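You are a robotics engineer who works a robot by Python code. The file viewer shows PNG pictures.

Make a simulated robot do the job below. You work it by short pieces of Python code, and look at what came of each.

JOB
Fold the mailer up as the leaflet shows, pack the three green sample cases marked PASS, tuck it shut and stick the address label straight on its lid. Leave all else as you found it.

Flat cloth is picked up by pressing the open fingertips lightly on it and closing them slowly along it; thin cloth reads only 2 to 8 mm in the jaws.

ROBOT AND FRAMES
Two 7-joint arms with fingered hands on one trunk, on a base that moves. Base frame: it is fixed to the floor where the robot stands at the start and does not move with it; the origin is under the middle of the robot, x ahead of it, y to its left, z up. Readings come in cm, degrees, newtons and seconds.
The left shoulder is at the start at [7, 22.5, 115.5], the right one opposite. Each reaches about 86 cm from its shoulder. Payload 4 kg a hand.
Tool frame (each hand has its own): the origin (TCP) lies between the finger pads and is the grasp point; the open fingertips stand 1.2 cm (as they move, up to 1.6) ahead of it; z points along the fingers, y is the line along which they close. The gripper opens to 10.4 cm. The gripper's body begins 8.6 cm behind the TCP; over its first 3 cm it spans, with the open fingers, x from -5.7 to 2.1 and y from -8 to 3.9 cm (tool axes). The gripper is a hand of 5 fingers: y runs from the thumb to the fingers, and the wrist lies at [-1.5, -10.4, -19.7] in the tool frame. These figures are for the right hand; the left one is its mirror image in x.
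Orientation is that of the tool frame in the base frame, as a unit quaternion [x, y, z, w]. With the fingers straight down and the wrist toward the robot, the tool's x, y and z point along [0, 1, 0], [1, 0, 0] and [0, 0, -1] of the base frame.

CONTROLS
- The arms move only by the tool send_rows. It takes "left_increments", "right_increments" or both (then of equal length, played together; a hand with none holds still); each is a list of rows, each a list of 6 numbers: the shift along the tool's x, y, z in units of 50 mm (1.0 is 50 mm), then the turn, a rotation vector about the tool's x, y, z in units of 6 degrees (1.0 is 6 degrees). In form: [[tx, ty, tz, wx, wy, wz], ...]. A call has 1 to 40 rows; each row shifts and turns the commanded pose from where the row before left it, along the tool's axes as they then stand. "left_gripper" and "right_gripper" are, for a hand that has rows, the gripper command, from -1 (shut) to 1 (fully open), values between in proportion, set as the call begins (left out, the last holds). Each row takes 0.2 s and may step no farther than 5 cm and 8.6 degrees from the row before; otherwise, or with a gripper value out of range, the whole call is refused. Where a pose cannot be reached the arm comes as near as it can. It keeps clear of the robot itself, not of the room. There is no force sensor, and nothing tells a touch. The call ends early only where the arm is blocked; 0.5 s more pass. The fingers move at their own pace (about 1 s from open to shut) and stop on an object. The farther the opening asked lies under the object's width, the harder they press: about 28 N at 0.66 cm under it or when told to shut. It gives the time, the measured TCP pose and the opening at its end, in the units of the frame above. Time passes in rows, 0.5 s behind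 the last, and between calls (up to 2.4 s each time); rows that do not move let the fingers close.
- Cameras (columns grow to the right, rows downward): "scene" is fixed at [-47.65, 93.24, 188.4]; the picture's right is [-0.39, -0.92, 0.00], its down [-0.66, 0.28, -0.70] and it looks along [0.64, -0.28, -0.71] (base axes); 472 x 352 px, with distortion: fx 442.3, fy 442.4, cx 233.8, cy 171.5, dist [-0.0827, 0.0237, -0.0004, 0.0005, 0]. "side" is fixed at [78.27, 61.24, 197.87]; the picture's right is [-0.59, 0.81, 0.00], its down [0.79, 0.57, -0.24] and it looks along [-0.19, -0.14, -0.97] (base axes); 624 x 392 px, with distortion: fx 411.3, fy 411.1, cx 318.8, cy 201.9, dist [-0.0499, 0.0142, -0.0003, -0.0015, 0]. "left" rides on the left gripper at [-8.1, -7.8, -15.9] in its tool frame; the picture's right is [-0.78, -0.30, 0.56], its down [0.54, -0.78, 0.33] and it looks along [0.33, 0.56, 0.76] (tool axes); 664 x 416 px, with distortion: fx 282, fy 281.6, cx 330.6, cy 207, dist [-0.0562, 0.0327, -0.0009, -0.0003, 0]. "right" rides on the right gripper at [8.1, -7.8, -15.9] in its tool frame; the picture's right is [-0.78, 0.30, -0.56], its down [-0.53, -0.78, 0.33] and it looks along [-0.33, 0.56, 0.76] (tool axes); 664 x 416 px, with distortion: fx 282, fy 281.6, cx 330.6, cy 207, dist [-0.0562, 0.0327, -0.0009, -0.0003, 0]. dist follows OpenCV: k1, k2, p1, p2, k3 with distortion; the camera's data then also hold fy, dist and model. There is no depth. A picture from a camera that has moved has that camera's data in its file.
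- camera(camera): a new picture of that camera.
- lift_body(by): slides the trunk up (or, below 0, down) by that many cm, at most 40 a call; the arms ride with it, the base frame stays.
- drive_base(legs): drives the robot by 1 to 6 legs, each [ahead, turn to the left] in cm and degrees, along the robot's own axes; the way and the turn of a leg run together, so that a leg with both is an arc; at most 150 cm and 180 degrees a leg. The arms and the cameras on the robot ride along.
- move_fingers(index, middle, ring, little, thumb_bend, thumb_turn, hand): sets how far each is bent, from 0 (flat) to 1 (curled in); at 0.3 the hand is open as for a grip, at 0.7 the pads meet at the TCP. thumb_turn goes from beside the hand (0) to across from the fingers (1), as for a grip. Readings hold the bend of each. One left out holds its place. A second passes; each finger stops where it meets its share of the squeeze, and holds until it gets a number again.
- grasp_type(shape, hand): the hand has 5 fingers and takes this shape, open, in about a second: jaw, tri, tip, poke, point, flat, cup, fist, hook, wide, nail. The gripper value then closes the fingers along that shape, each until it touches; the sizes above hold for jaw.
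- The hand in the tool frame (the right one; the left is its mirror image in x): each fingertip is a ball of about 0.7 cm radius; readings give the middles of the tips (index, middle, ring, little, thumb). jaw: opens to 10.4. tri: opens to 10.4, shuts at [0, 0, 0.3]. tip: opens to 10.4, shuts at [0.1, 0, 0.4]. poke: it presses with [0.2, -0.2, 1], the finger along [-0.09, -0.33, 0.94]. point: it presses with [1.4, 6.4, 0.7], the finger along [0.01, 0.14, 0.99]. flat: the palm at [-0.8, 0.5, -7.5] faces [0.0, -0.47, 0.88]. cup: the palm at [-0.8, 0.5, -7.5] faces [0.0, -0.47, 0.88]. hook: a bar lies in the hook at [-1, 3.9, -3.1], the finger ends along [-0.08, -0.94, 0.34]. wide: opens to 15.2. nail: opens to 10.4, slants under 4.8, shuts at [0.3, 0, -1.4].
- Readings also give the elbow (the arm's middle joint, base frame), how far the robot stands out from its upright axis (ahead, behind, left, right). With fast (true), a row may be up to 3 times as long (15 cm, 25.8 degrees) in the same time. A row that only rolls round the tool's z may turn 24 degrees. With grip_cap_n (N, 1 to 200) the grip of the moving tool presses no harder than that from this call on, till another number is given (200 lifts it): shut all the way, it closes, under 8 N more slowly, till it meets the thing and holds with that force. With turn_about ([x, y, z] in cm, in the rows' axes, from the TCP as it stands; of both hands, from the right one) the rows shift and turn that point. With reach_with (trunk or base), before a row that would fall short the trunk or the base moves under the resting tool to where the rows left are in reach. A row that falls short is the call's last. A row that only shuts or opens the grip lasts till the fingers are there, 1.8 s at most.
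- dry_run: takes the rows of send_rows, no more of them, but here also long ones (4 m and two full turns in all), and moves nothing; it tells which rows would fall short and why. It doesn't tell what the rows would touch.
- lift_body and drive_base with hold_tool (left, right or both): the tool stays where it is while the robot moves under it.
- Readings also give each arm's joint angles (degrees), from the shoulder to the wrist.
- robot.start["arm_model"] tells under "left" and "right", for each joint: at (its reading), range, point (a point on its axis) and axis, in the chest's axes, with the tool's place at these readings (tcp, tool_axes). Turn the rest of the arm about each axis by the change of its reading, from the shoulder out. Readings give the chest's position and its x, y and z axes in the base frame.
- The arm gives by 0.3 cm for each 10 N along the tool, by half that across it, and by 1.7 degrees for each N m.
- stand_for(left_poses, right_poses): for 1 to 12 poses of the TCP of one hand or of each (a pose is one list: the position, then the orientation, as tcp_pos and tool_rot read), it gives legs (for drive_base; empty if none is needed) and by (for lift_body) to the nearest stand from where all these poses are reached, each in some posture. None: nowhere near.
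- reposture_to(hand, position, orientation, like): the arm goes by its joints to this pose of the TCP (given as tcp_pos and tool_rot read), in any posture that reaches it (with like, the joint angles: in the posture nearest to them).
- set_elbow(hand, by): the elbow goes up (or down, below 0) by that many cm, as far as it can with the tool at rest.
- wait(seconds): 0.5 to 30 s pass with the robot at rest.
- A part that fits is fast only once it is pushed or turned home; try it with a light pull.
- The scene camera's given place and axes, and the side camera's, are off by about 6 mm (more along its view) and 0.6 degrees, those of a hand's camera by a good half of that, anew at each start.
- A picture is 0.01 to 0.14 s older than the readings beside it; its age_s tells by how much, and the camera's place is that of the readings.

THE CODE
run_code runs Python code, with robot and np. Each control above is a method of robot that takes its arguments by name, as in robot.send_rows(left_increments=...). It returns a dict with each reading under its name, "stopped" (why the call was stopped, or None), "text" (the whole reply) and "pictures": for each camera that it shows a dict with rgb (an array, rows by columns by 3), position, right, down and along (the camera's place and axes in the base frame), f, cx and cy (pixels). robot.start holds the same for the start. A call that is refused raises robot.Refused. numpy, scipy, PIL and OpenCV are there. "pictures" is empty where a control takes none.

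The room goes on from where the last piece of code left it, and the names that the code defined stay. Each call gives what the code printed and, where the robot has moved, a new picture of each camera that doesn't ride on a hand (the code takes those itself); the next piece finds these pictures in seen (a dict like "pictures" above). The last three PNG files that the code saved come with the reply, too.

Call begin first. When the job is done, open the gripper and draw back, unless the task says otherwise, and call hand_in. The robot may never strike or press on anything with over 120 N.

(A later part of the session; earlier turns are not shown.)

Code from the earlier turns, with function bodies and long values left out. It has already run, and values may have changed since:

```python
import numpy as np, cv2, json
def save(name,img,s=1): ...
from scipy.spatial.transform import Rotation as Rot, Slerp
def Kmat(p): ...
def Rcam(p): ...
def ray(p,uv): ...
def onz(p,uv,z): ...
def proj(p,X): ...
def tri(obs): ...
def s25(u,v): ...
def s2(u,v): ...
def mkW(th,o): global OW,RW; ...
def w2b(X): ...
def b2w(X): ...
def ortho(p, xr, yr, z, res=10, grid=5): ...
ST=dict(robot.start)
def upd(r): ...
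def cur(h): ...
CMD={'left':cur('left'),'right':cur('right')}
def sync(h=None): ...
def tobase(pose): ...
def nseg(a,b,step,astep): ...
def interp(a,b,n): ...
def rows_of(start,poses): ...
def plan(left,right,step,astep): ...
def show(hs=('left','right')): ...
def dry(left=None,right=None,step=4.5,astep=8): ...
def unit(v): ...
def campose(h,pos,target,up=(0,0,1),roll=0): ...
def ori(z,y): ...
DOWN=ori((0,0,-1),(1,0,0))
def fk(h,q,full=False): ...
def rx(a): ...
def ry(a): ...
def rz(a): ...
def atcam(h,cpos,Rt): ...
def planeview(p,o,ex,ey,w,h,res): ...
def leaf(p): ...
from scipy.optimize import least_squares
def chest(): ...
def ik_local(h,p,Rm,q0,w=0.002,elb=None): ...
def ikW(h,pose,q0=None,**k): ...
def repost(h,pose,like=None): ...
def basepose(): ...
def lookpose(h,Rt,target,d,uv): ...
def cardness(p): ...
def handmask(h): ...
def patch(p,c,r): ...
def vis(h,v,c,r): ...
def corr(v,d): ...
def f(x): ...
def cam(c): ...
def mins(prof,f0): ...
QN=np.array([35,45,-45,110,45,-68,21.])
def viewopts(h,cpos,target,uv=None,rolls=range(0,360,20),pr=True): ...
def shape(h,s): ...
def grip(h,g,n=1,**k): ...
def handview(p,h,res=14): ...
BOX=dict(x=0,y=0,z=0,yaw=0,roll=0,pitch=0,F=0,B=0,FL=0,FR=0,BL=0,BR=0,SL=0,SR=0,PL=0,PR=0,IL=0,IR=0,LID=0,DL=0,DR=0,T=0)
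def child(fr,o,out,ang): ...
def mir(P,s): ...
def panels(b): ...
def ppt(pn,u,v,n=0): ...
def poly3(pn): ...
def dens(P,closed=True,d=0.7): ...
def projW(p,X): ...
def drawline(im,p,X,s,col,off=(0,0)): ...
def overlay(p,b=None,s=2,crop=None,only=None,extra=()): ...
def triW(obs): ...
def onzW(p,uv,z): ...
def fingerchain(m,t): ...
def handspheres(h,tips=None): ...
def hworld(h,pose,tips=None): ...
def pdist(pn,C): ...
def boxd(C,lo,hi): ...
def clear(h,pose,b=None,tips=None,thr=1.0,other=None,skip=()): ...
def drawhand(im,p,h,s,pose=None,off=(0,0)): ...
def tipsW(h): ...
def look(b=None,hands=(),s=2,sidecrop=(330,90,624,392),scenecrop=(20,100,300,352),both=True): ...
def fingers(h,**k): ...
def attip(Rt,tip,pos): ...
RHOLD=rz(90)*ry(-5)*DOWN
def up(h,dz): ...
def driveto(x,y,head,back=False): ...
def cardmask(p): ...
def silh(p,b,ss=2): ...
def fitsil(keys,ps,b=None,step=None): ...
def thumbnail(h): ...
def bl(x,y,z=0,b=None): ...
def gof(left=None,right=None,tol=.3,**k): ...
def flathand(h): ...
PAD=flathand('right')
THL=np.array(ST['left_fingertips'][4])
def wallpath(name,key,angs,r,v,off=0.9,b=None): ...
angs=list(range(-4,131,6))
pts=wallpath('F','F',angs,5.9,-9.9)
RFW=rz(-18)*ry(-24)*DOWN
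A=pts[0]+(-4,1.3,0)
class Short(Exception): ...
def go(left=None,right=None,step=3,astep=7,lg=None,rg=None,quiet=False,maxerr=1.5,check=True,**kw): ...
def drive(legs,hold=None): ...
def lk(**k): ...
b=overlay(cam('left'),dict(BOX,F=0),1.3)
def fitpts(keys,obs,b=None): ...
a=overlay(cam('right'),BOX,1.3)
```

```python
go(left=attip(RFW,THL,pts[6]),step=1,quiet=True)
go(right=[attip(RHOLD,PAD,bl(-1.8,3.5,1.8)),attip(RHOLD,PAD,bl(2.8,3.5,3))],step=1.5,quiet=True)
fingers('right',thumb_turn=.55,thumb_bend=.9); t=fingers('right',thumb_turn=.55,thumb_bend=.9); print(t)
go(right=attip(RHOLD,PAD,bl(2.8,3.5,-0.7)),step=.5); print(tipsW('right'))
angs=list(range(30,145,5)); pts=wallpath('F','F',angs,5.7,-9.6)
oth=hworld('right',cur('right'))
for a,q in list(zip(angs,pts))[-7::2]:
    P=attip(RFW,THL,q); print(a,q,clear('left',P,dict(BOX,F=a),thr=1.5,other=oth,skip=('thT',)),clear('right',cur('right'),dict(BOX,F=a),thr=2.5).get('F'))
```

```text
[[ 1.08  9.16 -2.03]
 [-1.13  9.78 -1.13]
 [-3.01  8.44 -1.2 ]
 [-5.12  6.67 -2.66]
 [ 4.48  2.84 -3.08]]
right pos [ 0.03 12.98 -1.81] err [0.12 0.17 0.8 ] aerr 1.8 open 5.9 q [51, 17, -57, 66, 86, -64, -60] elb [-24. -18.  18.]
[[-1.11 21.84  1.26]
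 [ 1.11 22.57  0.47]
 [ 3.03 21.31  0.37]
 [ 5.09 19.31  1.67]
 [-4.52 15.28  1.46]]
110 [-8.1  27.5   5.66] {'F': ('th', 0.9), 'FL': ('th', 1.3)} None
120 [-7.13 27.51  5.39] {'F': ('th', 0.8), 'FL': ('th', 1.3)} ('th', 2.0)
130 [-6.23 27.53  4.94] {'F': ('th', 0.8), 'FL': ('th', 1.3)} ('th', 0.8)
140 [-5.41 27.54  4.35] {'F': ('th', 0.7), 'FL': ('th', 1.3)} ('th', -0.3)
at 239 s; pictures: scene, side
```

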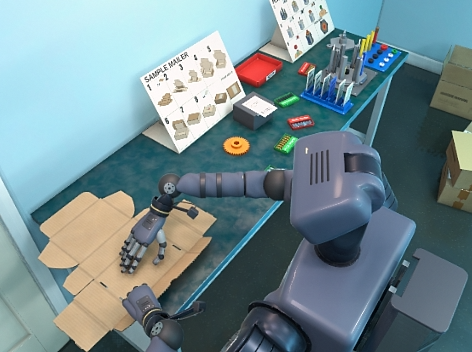

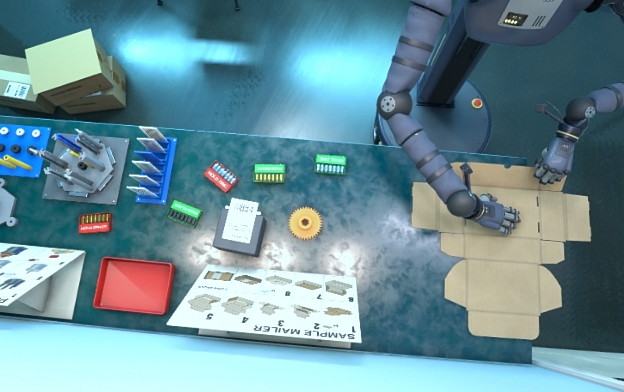

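```python
go(left=[attip(RFW,THL,q) for q in pts[:13]],step=.8); print(tipsW('right')[:3])
a=overlay(cam('right'),dict(BOX,F=85),1.0)
go(left=[attip(RFW,THL,q) for q in pts[13:22]],step=.8); print(angs[21],tipsW('right')[:3])
b=overlay(cam('right'),dict(BOX,F=130),1.0)
upd(robot.wait(seconds=1))
go(left=[attip(RFW,THL,q) for q in pts[20:8:-1]]+[attip(RFW,THL,pts[9]+(-3,0,1))],step=1); upd(robot.wait(seconds=1))
BOX['F']=88
save('r.png',np.vstack([np.hstack([a,b]),overlay(cam('right'),BOX,2)])); lk(hands=['left'])
```

```text
left pos [-7.11 26.64  5.54] err [-0.22  0.06 -0.01] aerr 0.1 open 3.54 q [31, 53, -60, 127, 2, -53, 62] elb [-39.  60.  19.]
[[-1.23 22.05  1.28]
 [ 0.99 22.78  0.49]
 [ 2.99 21.35  0.3 ]]
left pos [-2.93 26.83  4.73] err [-0.33  0.19  0.21] aerr 0.1 open 3.51 q [34, 49, -60, 118, 6, -49, 58] elb [-37.  59.  19.]
135 [[-1.18 21.84  0.97]
 [ 0.57 22.87  0.75]
 [ 3.04 21.38  0.11]]
left pos [-11.57  26.57   6.24] err [-0.23  0.02  0.12] aerr 0.2 open 3.42 q [26, 56, -59, 135, -3, -57, 64] elb [-41.  61.  20.]
at 250 s; pictures: scene, side, r.png, fx.png, left.png
```

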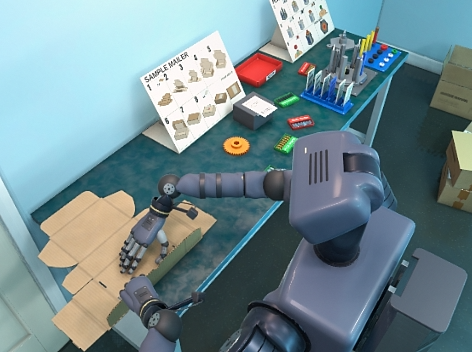

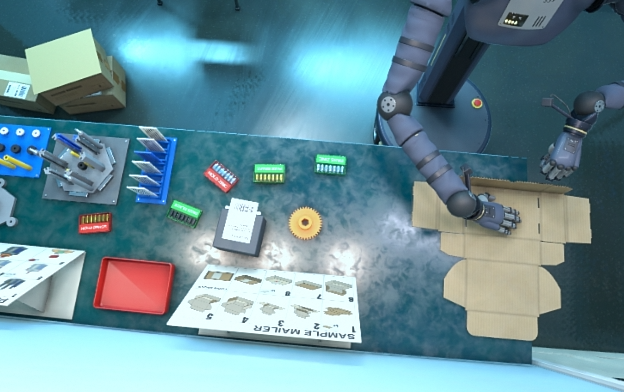

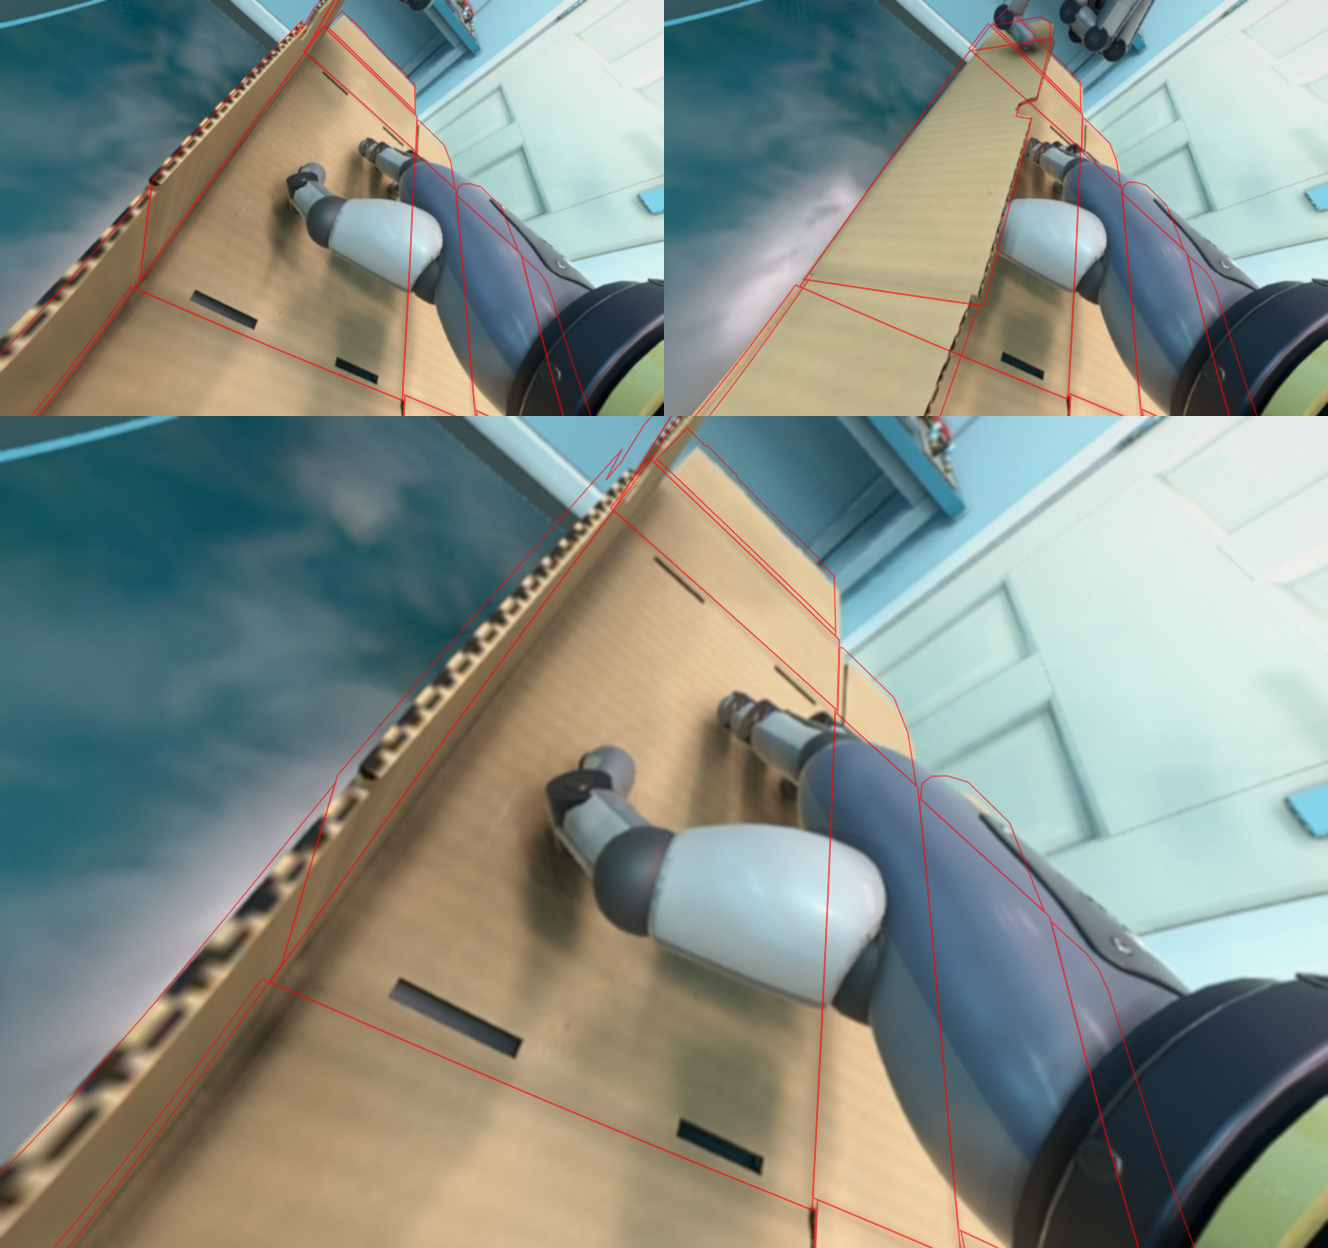

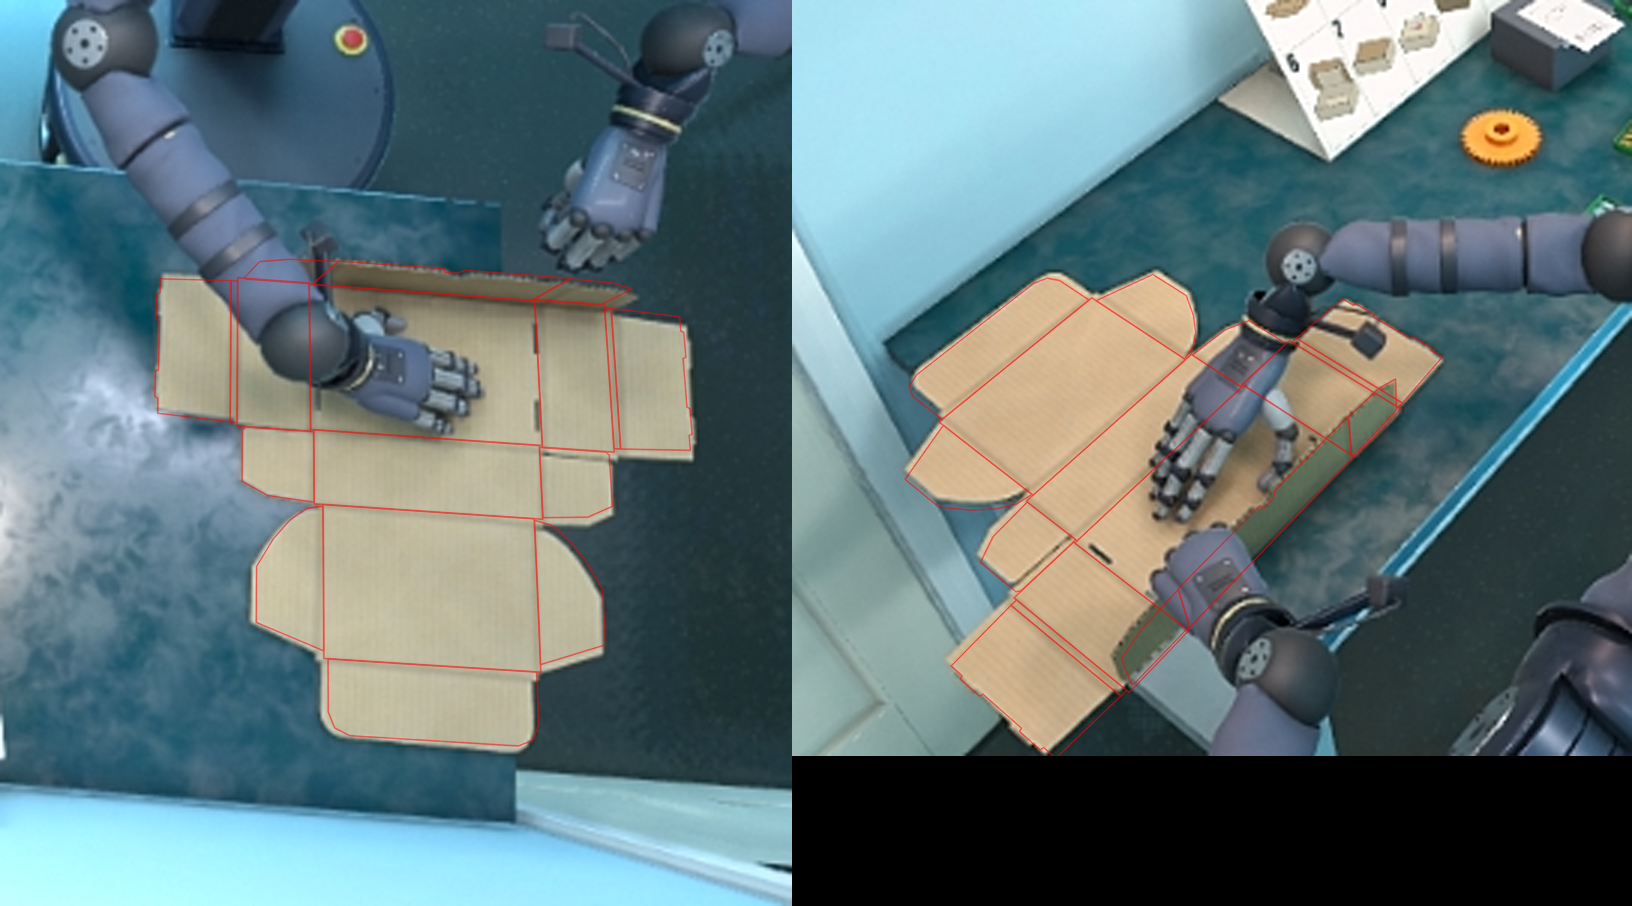

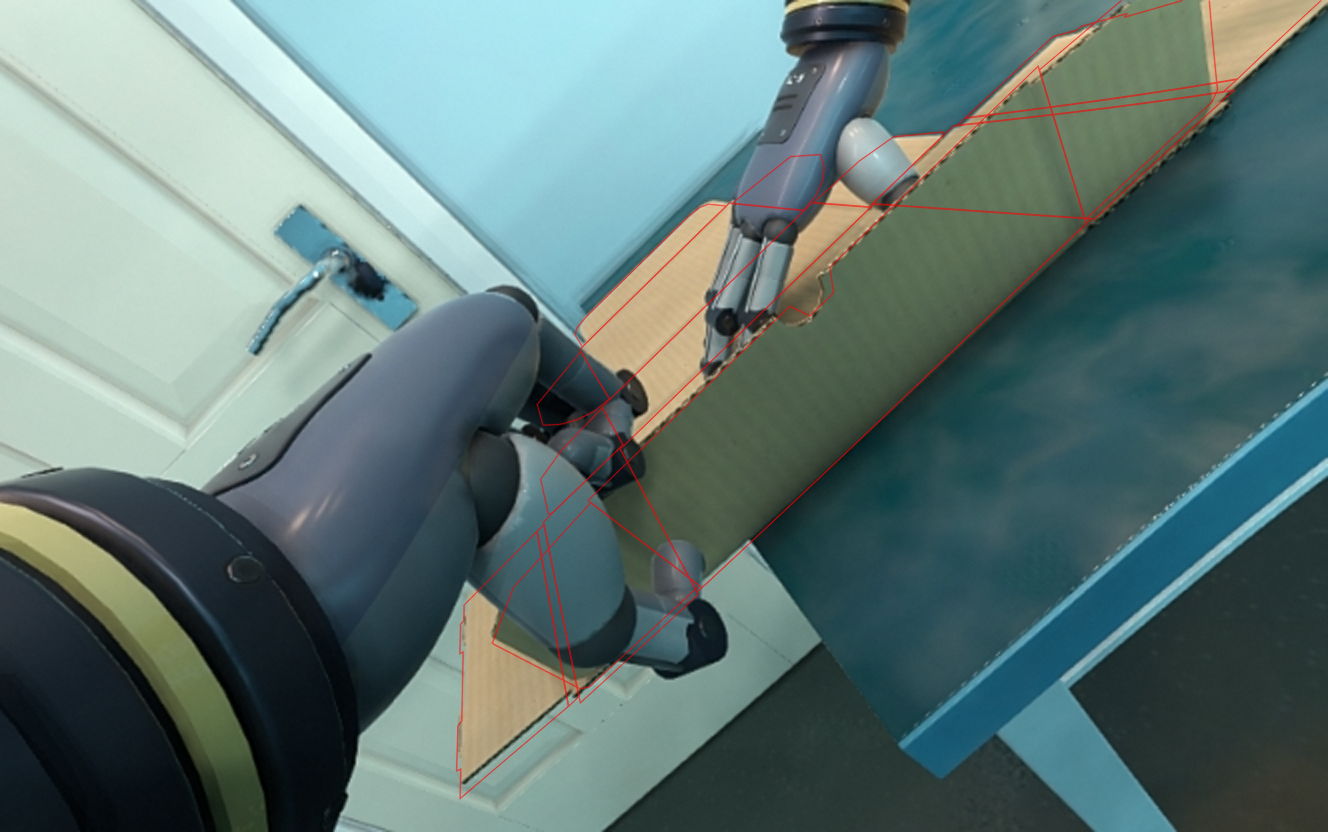

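```python
go(left=[(CMD['left'][0]+(-2,3,8),CMD['left'][1]),(np.array([-8,50,16.]),rz(-45)*DOWN)],step=3)
BOX.update(fitsil(['x','y','yaw'],[cam('side')]))
shape('left','flat'); fingers('left',index=.3,middle=.28,ring=.26,little=.2); TLP=fingers('left',index=.3,middle=.28,ring=.26,little=.2); print(TLP)
def ikB(h,pose,q0,base=None,zc=None,**k):
    bx,by,ba=basepose() if base is None else base
    c=np.array([bx,by,(ST['chest position'][2] if zc is None else zc)-OW[2]]); A=rz(ba).as_matrix()
    q,e=ik_local(h,A.T@(pose[0]-c),A.T@pose[1].as_matrix(),np.array(q0,float),**k)
    pts_=fk(h,q,True)[2]@A.T+c
    return q,e,pts_[3]
def paddle(a,r=6.2,v=9.4,tilt=15,nang=30,off=.85,b=None):
    b=BOX if b is None else b; pn=panels(dict(b,B=a))['B']; O,U,V,N=pn[0]
    n_t=np.array([0,-np.sin(np.radians(nang)),np.cos(np.radians(nang))]); d_t=np.array([0,n_t[2],-n_t[1]])
    d=-V*np.cos(np.radians(tilt))-U*np.sin(np.radians(tilt))
    Rt=Rot.align_vectors([N,d],[n_t,d_t])[0]
    return attip(Rt,TLP[0],ppt(pn,r,v,-off))
for base,zc in(((-57,12,1),117),((-49,12,1),109),((-47,20,0),107)):
    q=QN.copy(); print(base,zc)
    for a in(135,110,90,60,30,10,-8):
        P=paddle(a); q,e,el=ikB('left',P,q,base,zc,w=5e-4); print(a,q.round(0),round(e,2),el.round(0),clear('left',P,dict(BOX,B=max(a,0)),thr=1.,skip=('ixT',)) if zc==107 else '')
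```

```text
left hand would fall short: row 3 (row 3: joint 4 at its end (1 is at the shoulder); short by 2.0 cm and 0.0 degrees; another posture of the arm reaches the last pose; with reach_with the robot looks for a place from which the rows are in reach)
left fingertips at the last pose, as now bent (base frame): [[2.9, 114.4, 102.3], [3.4, 115.8, 101.2], [3.5, 117.4, 102.0], [3.6, 118.5, 102.6], [0.7, 115.5, 98.0]]
Traceback (most recent call last):
  File "code42", line 2, in <module>
    go(left=[(CMD['left'][0]+(-2,3,8),CMD['left'][1]),(np.array([-8,50,16.]),rz(-45)*DOWN)],step=3)
    ~~^^^^^^^^^^^^^^^^^^^^^^^^^^^^^^^^^^^^^^^^^^^^^^^^^^^^^^^^^^^^^^^^^^^^^^^^^^^^^^^^^^^^^^^^^^^^^
  File "code36", line 11, in go
    if 'every row is in reach' not in d['text']: print(d['text']); raise Short('dry run')
                                                                   ^^^^^^^^^^^^^^^^^^^^^^
Short: dry run
at 250 s; pictures: scene, side
```

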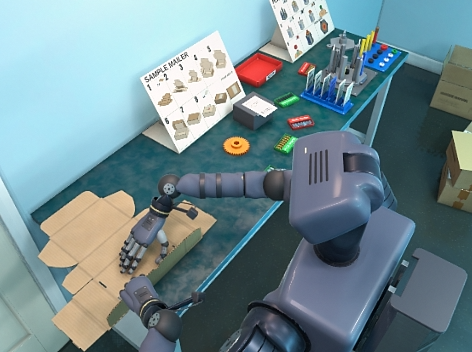

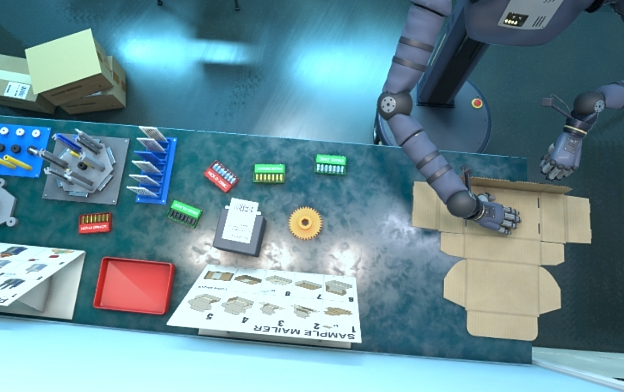

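```python
go(left=[(CMD['left'][0]+(0.5,0,5),rz(-25)*ry(-10)*DOWN),(np.array([-4,50,16.]),rz(-45)*DOWN)],step=3)
BOX.update(fitsil(['x','y','yaw'],[cam('side')]))
shape('left','flat'); fingers('left',index=.3,middle=.28,ring=.26,little=.2); TLP=fingers('left',index=.3,middle=.28,ring=.26,little=.2); print(TLP)
def ikB(h,pose,q0,base=None,zc=None,**k):
    bx,by,ba=basepose() if base is None else base
    c=np.array([bx,by,(ST['chest position'][2] if zc is None else zc)-OW[2]]); A=rz(ba).as_matrix()
    q,e=ik_local(h,A.T@(pose[0]-c),A.T@pose[1].as_matrix(),np.array(q0,float),**k)
    pts_=fk(h,q,True)[2]@A.T+c
    return q,e,pts_[3]
def paddle(a,r=6.2,v=9.4,tilt=15,nang=30,off=.85,b=None):
    b=BOX if b is None else b; pn=panels(dict(b,B=a))['B']; O,U,V,N=pn[0]
    n_t=np.array([0,-np.sin(np.radians(nang)),np.cos(np.radians(nang))]); d_t=np.array([0,n_t[2],-n_t[1]])
    d=-V*np.cos(np.radians(tilt))-U*np.sin(np.radians(tilt))
    Rt=Rot.align_vectors([N,d],[n_t,d_t])[0]
    return attip(Rt,TLP[0],ppt(pn,r,v,-off))
for base,zc in(((-57,12,1),117),((-49,12,1),109),((-47,20,0),107)):
    q=QN.copy(); print(base,zc)
    for a in(135,110,90,60,30,10,-8):
        P=paddle(a); q,e,el=ikB('left',P,q,base,zc,w=5e-4); print(a,q.round(0),round(e,2),el.round(0),clear('left',P,dict(BOX,B=max(a,0)),thr=1.,skip=('ixT',)) if zc==107 else '')
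```

```text
left pos [-4.21 50.11 16.05] err [-0.21  0.11  0.05] aerr 0.3 open 3.42 q [58, 72, -52, 94, 99, -65, -30] elb [-40.  66.  32.]
{'x': -1.41, 'y': 18.33, 'yaw': -0.58} 2094
[[-0.56  5.82  0.33]
 [ 1.11  6.22  0.38]
 [ 2.75  6.52 -0.07]
 [ 4.93  6.31 -2.31]
 [-4.11  5.72 -4.96]]
(-57, 12, 1) 117
135 [  55.   20.  -18.   29.   87. -102.  -54.] 0.0 [-24.  46.  20.] 
110 [  67.   16.  -38.    7.  102. -107.  -43.] 3.99 [-20.  43.  26.] 
90 [  67.   16.  -41.    7.  108. -111.  -24.] 8.14 [-20.  43.  25.] 
60 [  63.   16.  -41.    7.  118. -114.    7.] 13.44 [-21.  43.  23.] 
30 [  57.   16.  -36.    7.  129. -113.   39.] 16.31 [-23.  43.  21.] 
10 [  53.   15.  -34.    7.  136. -111.   60.] 16.57 [-24.  43.  19.] 
-8 [  50.   15.  -33.    7.  142. -107.   77.] 15.75 [-25.  42.  17.] 
(-49, 12, 1) 109
135 [ 37.  33. -17.  75. 103. -99. -27.] 0.0 [-24.  53.   8.] 
110 [  50.   27.  -22.   53.  105. -111.  -14.] 0.0 [-19.  49.  11.] 
90 [  69.   23.  -68.   19.  138. -115.  -16.] 0.0 [-13.  46.  18.] 
60 [  68.   23.  -86.   19.  164. -115.    9.] 5.02 [-14.  46.  17.] 
30 [  60.   22.  -70.   18.  164. -115.   41.] 7.65 [-15.  46.  13.] 
10 [  55.   20.  -61.   15.  164. -115.   61.] 7.72 [-16.  45.  11.] 
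-8 [  52.   18.  -55.   10.  164. -115.   77.] 6.81 [-17.  43.  10.] 
(-47, 20, 0) 107
135 [ 35.  32. -21.  89. 103. -91. -16.] 0.0 [-22.  59.   4.] {'B': ('miT', 0.3)}
110 [  45.   27.  -25.   70.  109. -101.   -1.] 0.0 [-18.  57.   7.] {'B': ('miT', 0.3)}
90 [  52.   22.  -28.   52.  112. -109.    8.] 0.0 [-15.  54.   9.] {'B': ('miT', 0.3)}
60 [  69.   15.  -85.   15.  164. -115.   11.] 0.88 [-10.  49.  15.] {'B': ('miT', 0.3)}
30 [  61.   15.  -71.   14.  164. -115.   40.] 3.52 [-11.  49.  12.] {'B': ('miT', 0.3)}
10 [  57.   13.  -63.   11.  164. -115.   58.] 3.72 [-12.  48.   9.] {'B': ('miT', 0.3)}
-8 [  53.   11.  -52.    7.  159. -115.   74.] 2.96 [-13.  47.   8.] {'B': ('miT', 0.9)}
at 256 s; pictures: scene, side
```

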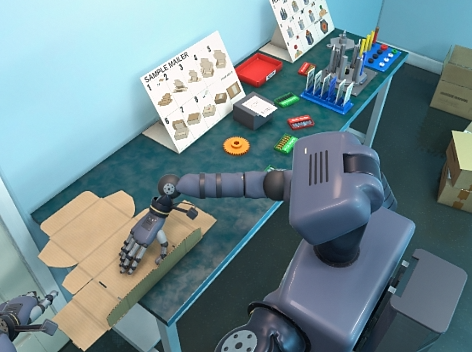

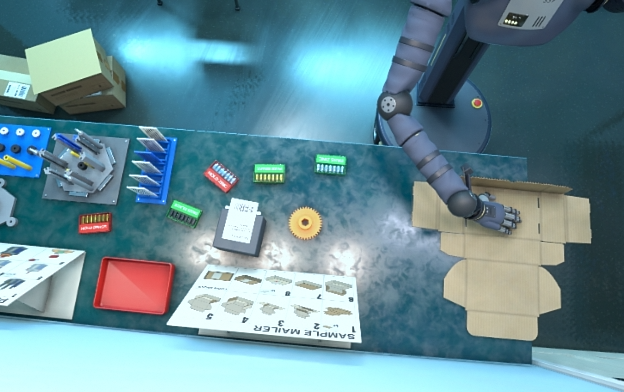

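```python
HOLD1=attip(RHOLD,PAD,bl(2.4,3.5,0)); HOLD2=attip(rz(90)*ry(-18)*DOWN,PAD,bl(-2,-5,0))
qr=np.array(ST['right_joint angles'],float)
for base,zc in(((-44,30,-10),107),((-42,38,-15),107),((-40,45,-25),107),((-36,50,-35),107),((-40,45,-25),115)):
    q=QN.copy(); print(base,zc,'right',[(x[0].round(0).tolist(),round(x[1],1),x[2].round(0).tolist()) for x in (ikB('right',P,qr,base,zc,w=5e-4) for P in(HOLD1,HOLD2))])
    for a in(135,90,45,-8):
        P=paddle(a,tilt=8); q,e,el=ikB('left',P,q,base,zc,w=5e-4); print('  ',a,q.round(0),round(e,2),el.round(0),clear('left',P,dict(BOX,B=max(a,0)),thr=1.,skip=('ixT','miT')) if zc==115 else '')
```

```text
(-44, 30, -10) 107 right [([51.0, 40.0, -53.0, 101.0, 95.0, -76.0, -52.0], np.float64(0.0), [-24.0, -17.0, 11.0]), ([35.0, 53.0, -41.0, 100.0, 112.0, -75.0, -73.0], np.float64(0.0), [-32.0, -21.0, 10.0])]
   135 [ 24.  34. -17. 101. 103. -81. -13.] 0.0 [-17.  66.   2.] 
   90 [ 35.  28. -22.  75. 118. -93.  14.] 0.0 [-13.  62.   3.] 
   45 [ 37.  21. -24.  52. 130. -99.  40.] 0.0 [-11.  58.   3.] 
   -8 [ 26.  20. -24.  53. 145. -87.  79.] 0.0 [-16.  59.  -1.] 
(-42, 38, -15) 107 right [([51.0, 42.0, -52.0, 97.0, 100.0, -82.0, -62.0], np.float64(0.0), [-27.0, -11.0, 11.0]), ([38.0, 52.0, -40.0, 90.0, 115.0, -85.0, -82.0], np.float64(0.0), [-34.0, -14.0, 11.0])]
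   135 [ 22.  34. -22. 109.  97. -71.  -5.] 0.0 [-13.  72.   2.] 
   90 [ 30.  27. -24.  85. 116. -82.  18.] 0.0 [-10.  68.   2.] 
   45 [ 31.  21. -24.  65. 131. -87.  42.] 0.0 [-10.  64.   1.] 
   -8 [ 21.  20. -26.  63. 146. -76.  77.] 0.0 [-14.  65.  -2.] 
(-40, 45, -25) 107 right [([56.0, 34.0, -53.0, 84.0, 101.0, -90.0, -73.0], np.float64(0.0), [-29.0, -4.0, 12.0]), ([48.0, 41.0, -44.0, 74.0, 112.0, -98.0, -90.0], np.float64(0.0), [-34.0, -6.0, 10.0])]
   135 [ 17.  39. -22. 117.  91. -59.   4.] 0.0 [-7. 77.  2.] 
   90 [ 22.  32. -20.  95. 115. -71.  22.] 0.0 [-6. 73.  1.] 
   45 [ 22.  26. -21.  77. 132. -75.  43.] 0.0 [-7. 70. -0.] 
   -8 [ 12.  23. -22.  74. 149. -66.  73.] 0.0 [-12.  70.  -3.] 
(-36, 50, -35) 107 right [([59.0, 27.0, -55.0, 76.0, 101.0, -96.0, -81.0], np.float64(0.0), [-29.0, 1.0, 12.0]), ([56.0, 31.0, -48.0, 60.0, 108.0, -106.0, -98.0], np.float64(0.0), [-32.0, 0.0, 11.0])]
   135 [  9.  48. -23. 128.  82. -45.  17.] 0.0 [ 1. 81.  5.] 
   90 [ 11.  39. -16. 108. 114. -58.  25.] 0.0 [-0. 77.  2.] 
   45 [  9.  32. -16.  91. 134. -64.  41.] 0.0 [-2. 74. -1.] 
   -8 [  1.  25. -18.  86. 152. -56.  66.] 0.0 [-8. 74. -4.] 
(-40, 45, -25) 115 right [([50.0, 32.0, -56.0, 78.0, 97.0, -85.0, -81.0], np.float64(0.0), [-29.0, -3.0, 17.0]), ([44.0, 37.0, -46.0, 64.0, 108.0, -95.0, -101.0], np.float64(0.0), [-33.0, -4.0, 16.0])]
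   135 [ 10.  35. -23. 109.  91. -57. -10.] 0.0 [-11.  76.   8.] {'B': ('riT', 0.8)}
   90 [ 19.  28. -21.  85. 114. -73.   9.] 0.0 [-8. 71.  7.] {'B': ('riT', 0.8)}
   45 [ 23.  21. -21.  61. 130. -83.  30.] 0.0 [-7. 67.  7.] {'B': ('riT', 0.8)}
   -8 [ 16.  15. -21.  51. 145. -79.  64.] 0.0 [-11.  65.   4.] {}
at 256 s; pictures: none, as the robot has not moved
```

```python
go(right=[up('right',12),(np.array([-8,-10,20.]),rz(30)*DOWN)],step=3)
p=cam('left'); fl=-OW[2]
sq=dens([(-17.5,18,fl),(-11,18,fl),(-11,24.5,fl),(-17.5,24.5,fl)]); circ=np.array([(-44+27*np.cos(a),38+27*np.sin(a),fl) for a in np.linspace(0,6.3,60)])
save('l.png',overlay(p,BOX,2,extra=[sq,circ]))
```

```text
right pos [-8.08 -9.91 20.03] err [-0.08  0.09  0.03] aerr 0.2 open 6.66 q [56, 64, -43, 124, 71, -76, 24] elb [-35. -39.  29.]
at 260 s; pictures: scene, side, l.png
```

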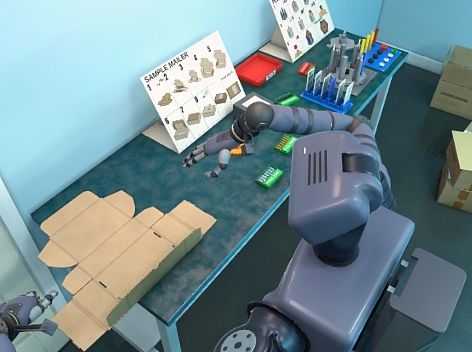

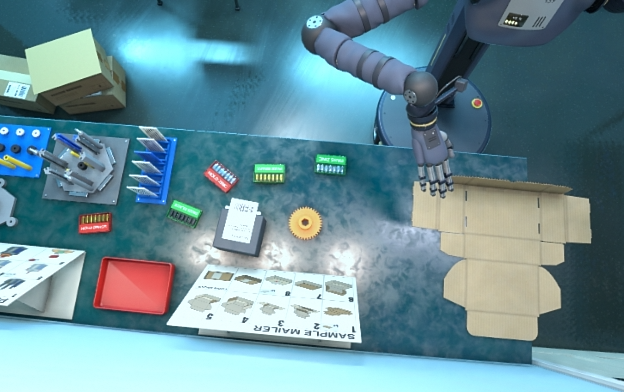

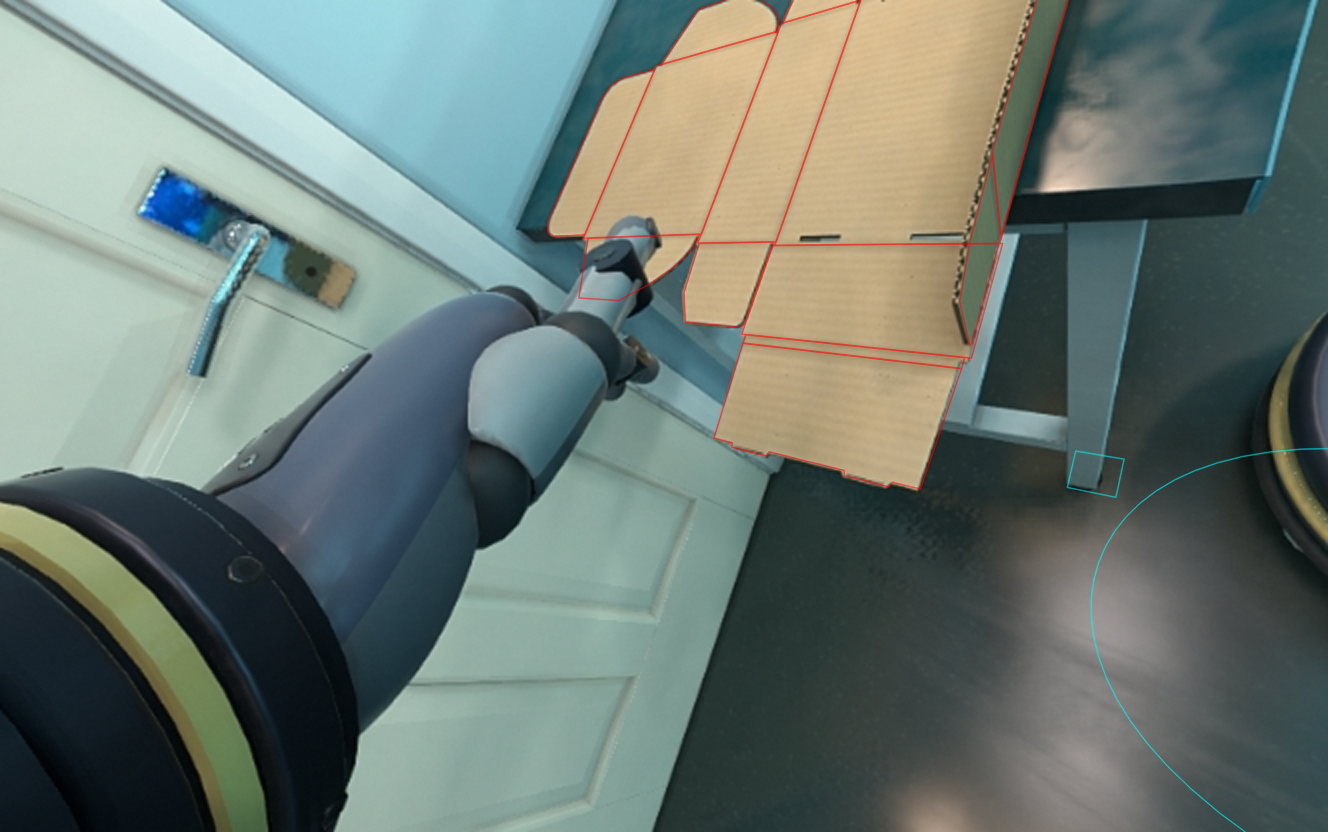

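```python
driveto(-44,38,-15); show()
BOX.update(fitsil(['x','y','yaw'],[cam('side')]))
r=upd(robot.lift_body(by=-7,hold_tool='both')); sync(); print(r['stopped'],ST['chest position']); show()
fingers('right',index=.12,middle=.06,ring=.12,little=.15,thumb_turn=1,thumb_bend=.9); t=fingers('right',index=.12,middle=.06,ring=.12,little=.15,thumb_turn=1,thumb_bend=.9); print(t,ST['right_bend']); PAD=t[:3].mean(0)
save('r.png',cam('right')['rgb'],1.5)
print(clear('right',attip(RHOLD,PAD,bl(2.4,3.5,.5)),dict(BOX,B=80),thr=3))
```

```text
stopped None base W [-43.8  37.9  62.4]
stopped None base W [-43.   37.9 -14.7]
left pos [17.75 60.22 15.93] err [0. 0. 0.] aerr 0.0 open 4.77 q [58, 72, -52, 95, 99, -65, -30] elb [-13.  85.  32.]
right pos [-2.33  3.56 20.02] err [0. 0. 0.] aerr 0.0 open 6.66 q [56, 64, -43, 124, 71, -76, 23] elb [-36. -17.  29.]
{'x': -1.42, 'y': 18.35, 'yaw': -0.56} 1491
None [-20.36, 86.66, 110.16]
left pos [17.81 60.33 16.1 ] err [0. 0. 0.] aerr 0.0 open 4.77 q [68, 71, -51, 94, 100, -75, -27] elb [-12.  85.  26.]
right pos [-2.22  3.6  20.07] err [0. 0. 0.] aerr 0.0 open 6.66 q [67, 60, -41, 121, 78, -86, 24] elb [-33. -17.  24.]
[[ 0.9   8.34 -1.12]
 [-1.07  9.76 -1.1 ]
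 [-3.01  8.42 -1.25]
 [-5.12  6.67 -2.66]
 [ 4.49  2.87 -3.14]] [0.12, 0.06, 0.12, 0.14, 0.95, 0.32]
{'table': ('ixT', -0.1), 'base': ('ixT', -0.3), 'B': ('liT', 0.5), 'BR': ('palm', 2.3), 'LID': ('palm', 0.9), 'DR': ('palm', 1.4)}
at 273 s; pictures: scene, side, r.png
```

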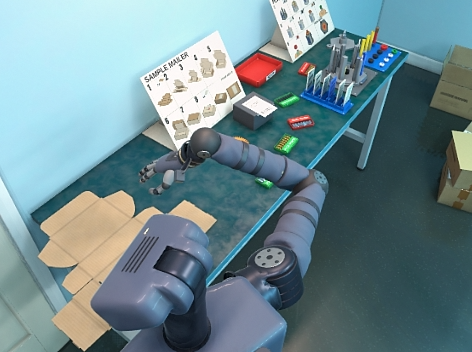

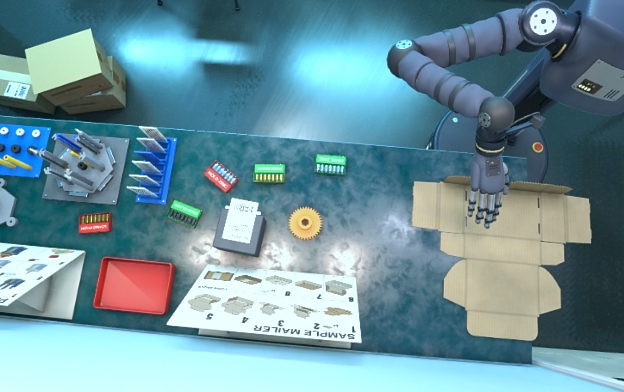

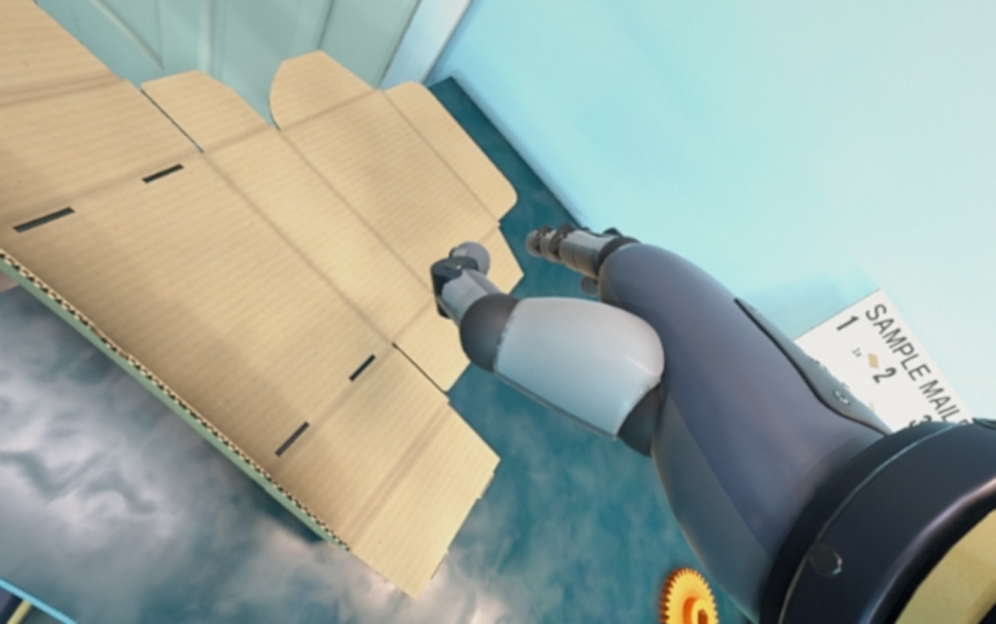

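```python
def holdhand(h):
    shape(h,'jaw'); 
    for i in range(2): t=fingers(h,index=.12,middle=.08,ring=.12,little=.15,thumb_bend=1)
    print(t,ST[h+'_bend']); return t[:3].mean(0)
PAD=holdhand('right')
save('r.png',cam('right')['rgb'],1.2)
for pit in(0,-5,-10): print(pit,clear('right',attip(rz(90)*ry(pit)*DOWN,PAD,bl(2.4,3.5,.7)),dict(BOX,B=80),thr=3,skip=('ixT','miT','riT','ix','mi','ri')))
```

```text
[[ 0.87  8.36 -1.15]
 [-1.17  9.47 -1.02]
 [-2.99  8.38 -1.11]
 [-4.73  6.67 -2.75]
 [ 0.77  2.79 -2.45]] [0.12, 0.08, 0.12, 0.16, 1.0, 0.78]
0 {'table': ('thT', 1.5), 'base': ('thT', 1.3), 'B': ('liT', 1.0), 'LID': ('palm', 1.1), 'DR': ('palm', 1.8)}
-5 {'table': ('thT', 1.0), 'base': ('thT', 0.8), 'B': ('liT', 1.0), 'BR': ('palm', 2.5), 'LID': ('palm', 1.0), 'DR': ('palm', 1.5)}
-10 {'table': ('th', 0.3), 'base': ('th', 0.1), 'B': ('palm', 0.8), 'BR': ('palm', 1.6), 'LID': ('palm', 0.9), 'DR': ('palm', 1.2)}
at 277 s; pictures: scene, side, r.png
```

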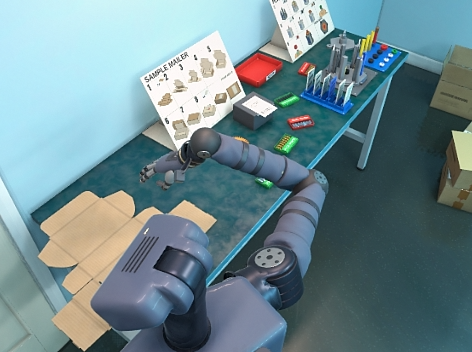

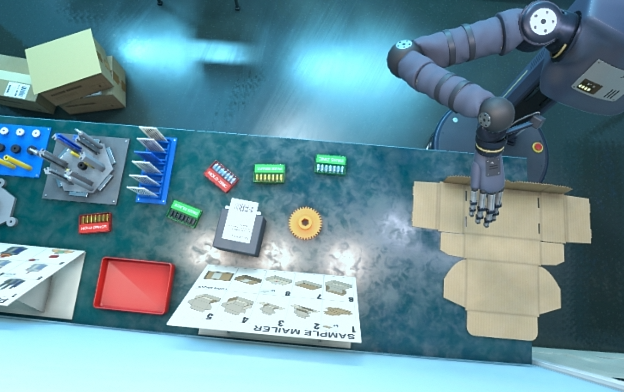

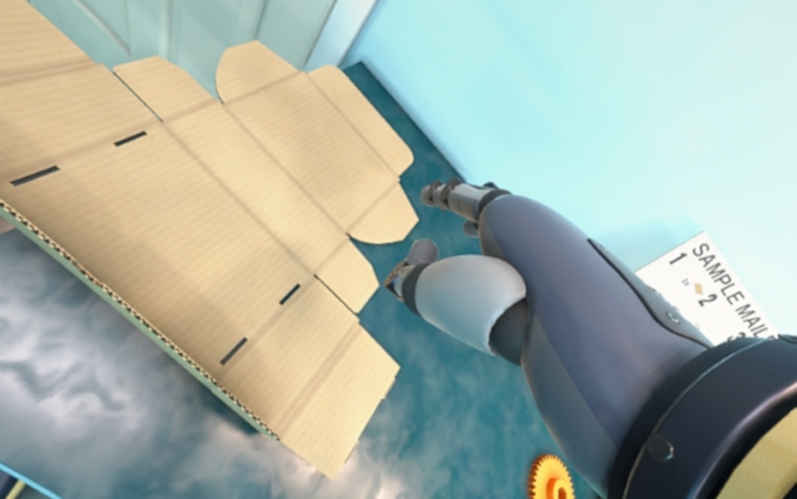

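```python
gof(right=[attip(RHOLD,PAD,bl(2.4,3.5,14)),attip(RHOLD,PAD,bl(2.4,3.5,2))],step=2.5)
go(right=attip(RHOLD,PAD,bl(2.4,3.5,-0.6)),step=.5); print(tipsW('right'))
def sh(P,d): return (P[0]+np.array(d,float),P[1])
TLP=np.array(ST['left_fingertips'])
P0=paddle(0,tilt=8)
path=[sh(paddle(80,tilt=8),(8,22,6)),sh(paddle(40,tilt=8),(5,22,0)),sh(P0,(2,20,-2.5)),sh(P0,(0,2,-2))]
for P in interp(path[2],path[3],6): print(clear('left',P,BOX,thr=2))
dry(left=path)
```

```text
right pos [-0.11 13.17  0.03] err [-0.03 -0.05 -0.12] aerr 0.2 open 4.13 q [49, 40, -49, 93, 97, -83, -64] elb [-27. -10.  14.]
right pos [-0.22 13.13 -1.68] err [-0.14 -0.09  0.77] aerr 1.3 open 4.19 q [47, 39, -49, 91, 97, -82, -67] elb [-28.  -9.  13.]
[[-1.19 21.39  0.43]
 [ 0.81 22.55  0.38]
 [ 2.73 21.35  0.35]
 [ 4.46 19.48  1.81]
 [-0.81 15.67  0.58]]
{}
{}
{}
{}
{}
{}
left hand would fall short: row 15, 16, 17, 18, 19, 20, 21, 22 (row 15: joint 6 at its end (1 is at the shoulder); short by 1.3 cm and 7.0 degrees; another posture of the arm reaches the last pose; with reach_with the robot looks for a place from which the rows are in reach)
left fingertips at the last pose, as now bent (base frame): [[31.5, 107.7, 77.5], [30.1, 106.6, 77.4], [28.5, 106.0, 76.8], [26.0, 106.3, 75.0], [33.7, 111.5, 73.0]]
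at 282 s; pictures: scene, side
```

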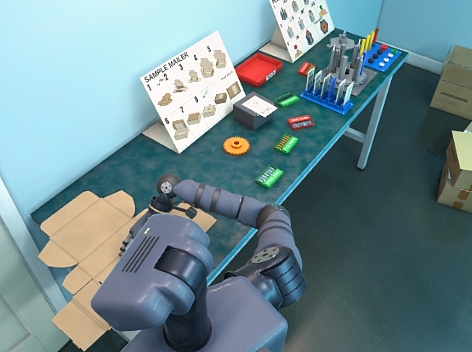

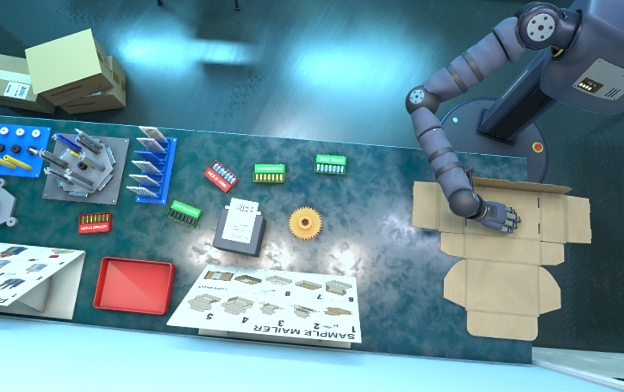

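```python
def turn(P,Rw,tip): return attip(Rw*P[1],tip,P[0]+P[1].apply(tip))
path=[turn(sh(paddle(80,tilt=8),(8,20,6)),rz(35),TLP[0]),turn(sh(paddle(30,tilt=8),(3,21,-2)),rz(35),TLP[0]),turn(sh(P0,(2,19,-3.5)),rz(30),TLP[0]),turn(sh(P0,(1,9,-3.5)),rz(10),TLP[0]),sh(P0,(0,1.5,-2))]
for a,b in zip(path[:-1],path[1:]):
    for P in interp(a,b,4): print(clear('left',P,BOX,thr=2),end=' ')
print()
dry(left=path+[paddle(a,tilt=8) for a in range(0,136,15)])
```

```text
{} {} {} {} {} {} {} {} {} {} {} {} {} {} {} {} 
every row is in reach
left fingertips at the last pose, as now bent (base frame): [[23.8, 100.9, 85.3], [25.0, 101.4, 84.2], [26.3, 102.4, 83.4], [27.8, 105.2, 83.3], [23.1, 103.0, 91.2]]
at 282 s; pictures: scene, side
```

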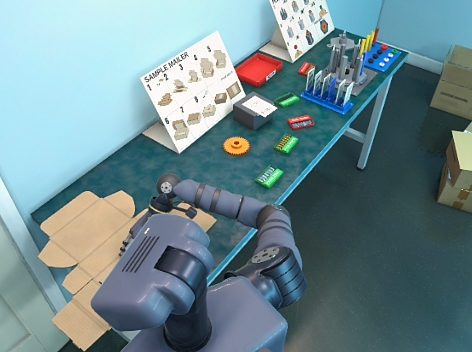

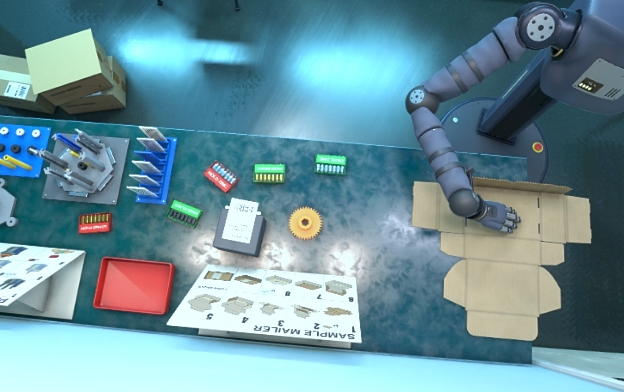

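```python
gof(left=path[:3],step=3)
gof(left=path[3:],step=2)
print(tipsW('left'))
save('l.png',overlay(cam('left'),BOX,2)); lk()
```

```text
left pos [11.56 51.24 -1.86] err [-0.24 -0.01 -0.13] aerr 0.4 open 4.77 q [2, 21, 2, 64, 144, -78, 60] elb [-25.  69.  -1.]
left pos [12.22 34.3  -0.33] err [-0.22 -0.05 -0.1 ] aerr 0.1 open 4.77 q [27, 12, -15, 41, 132, -93, 66] elb [-13.  60.   2.]
[[11.99 29.07 -2.96]
 [10.29 28.95 -3.12]
 [ 8.66 29.17 -3.66]
 [ 6.7  30.79 -5.49]
 [15.91 31.25 -7.49]]
at 290 s; pictures: scene, side, l.png, fx.png
```

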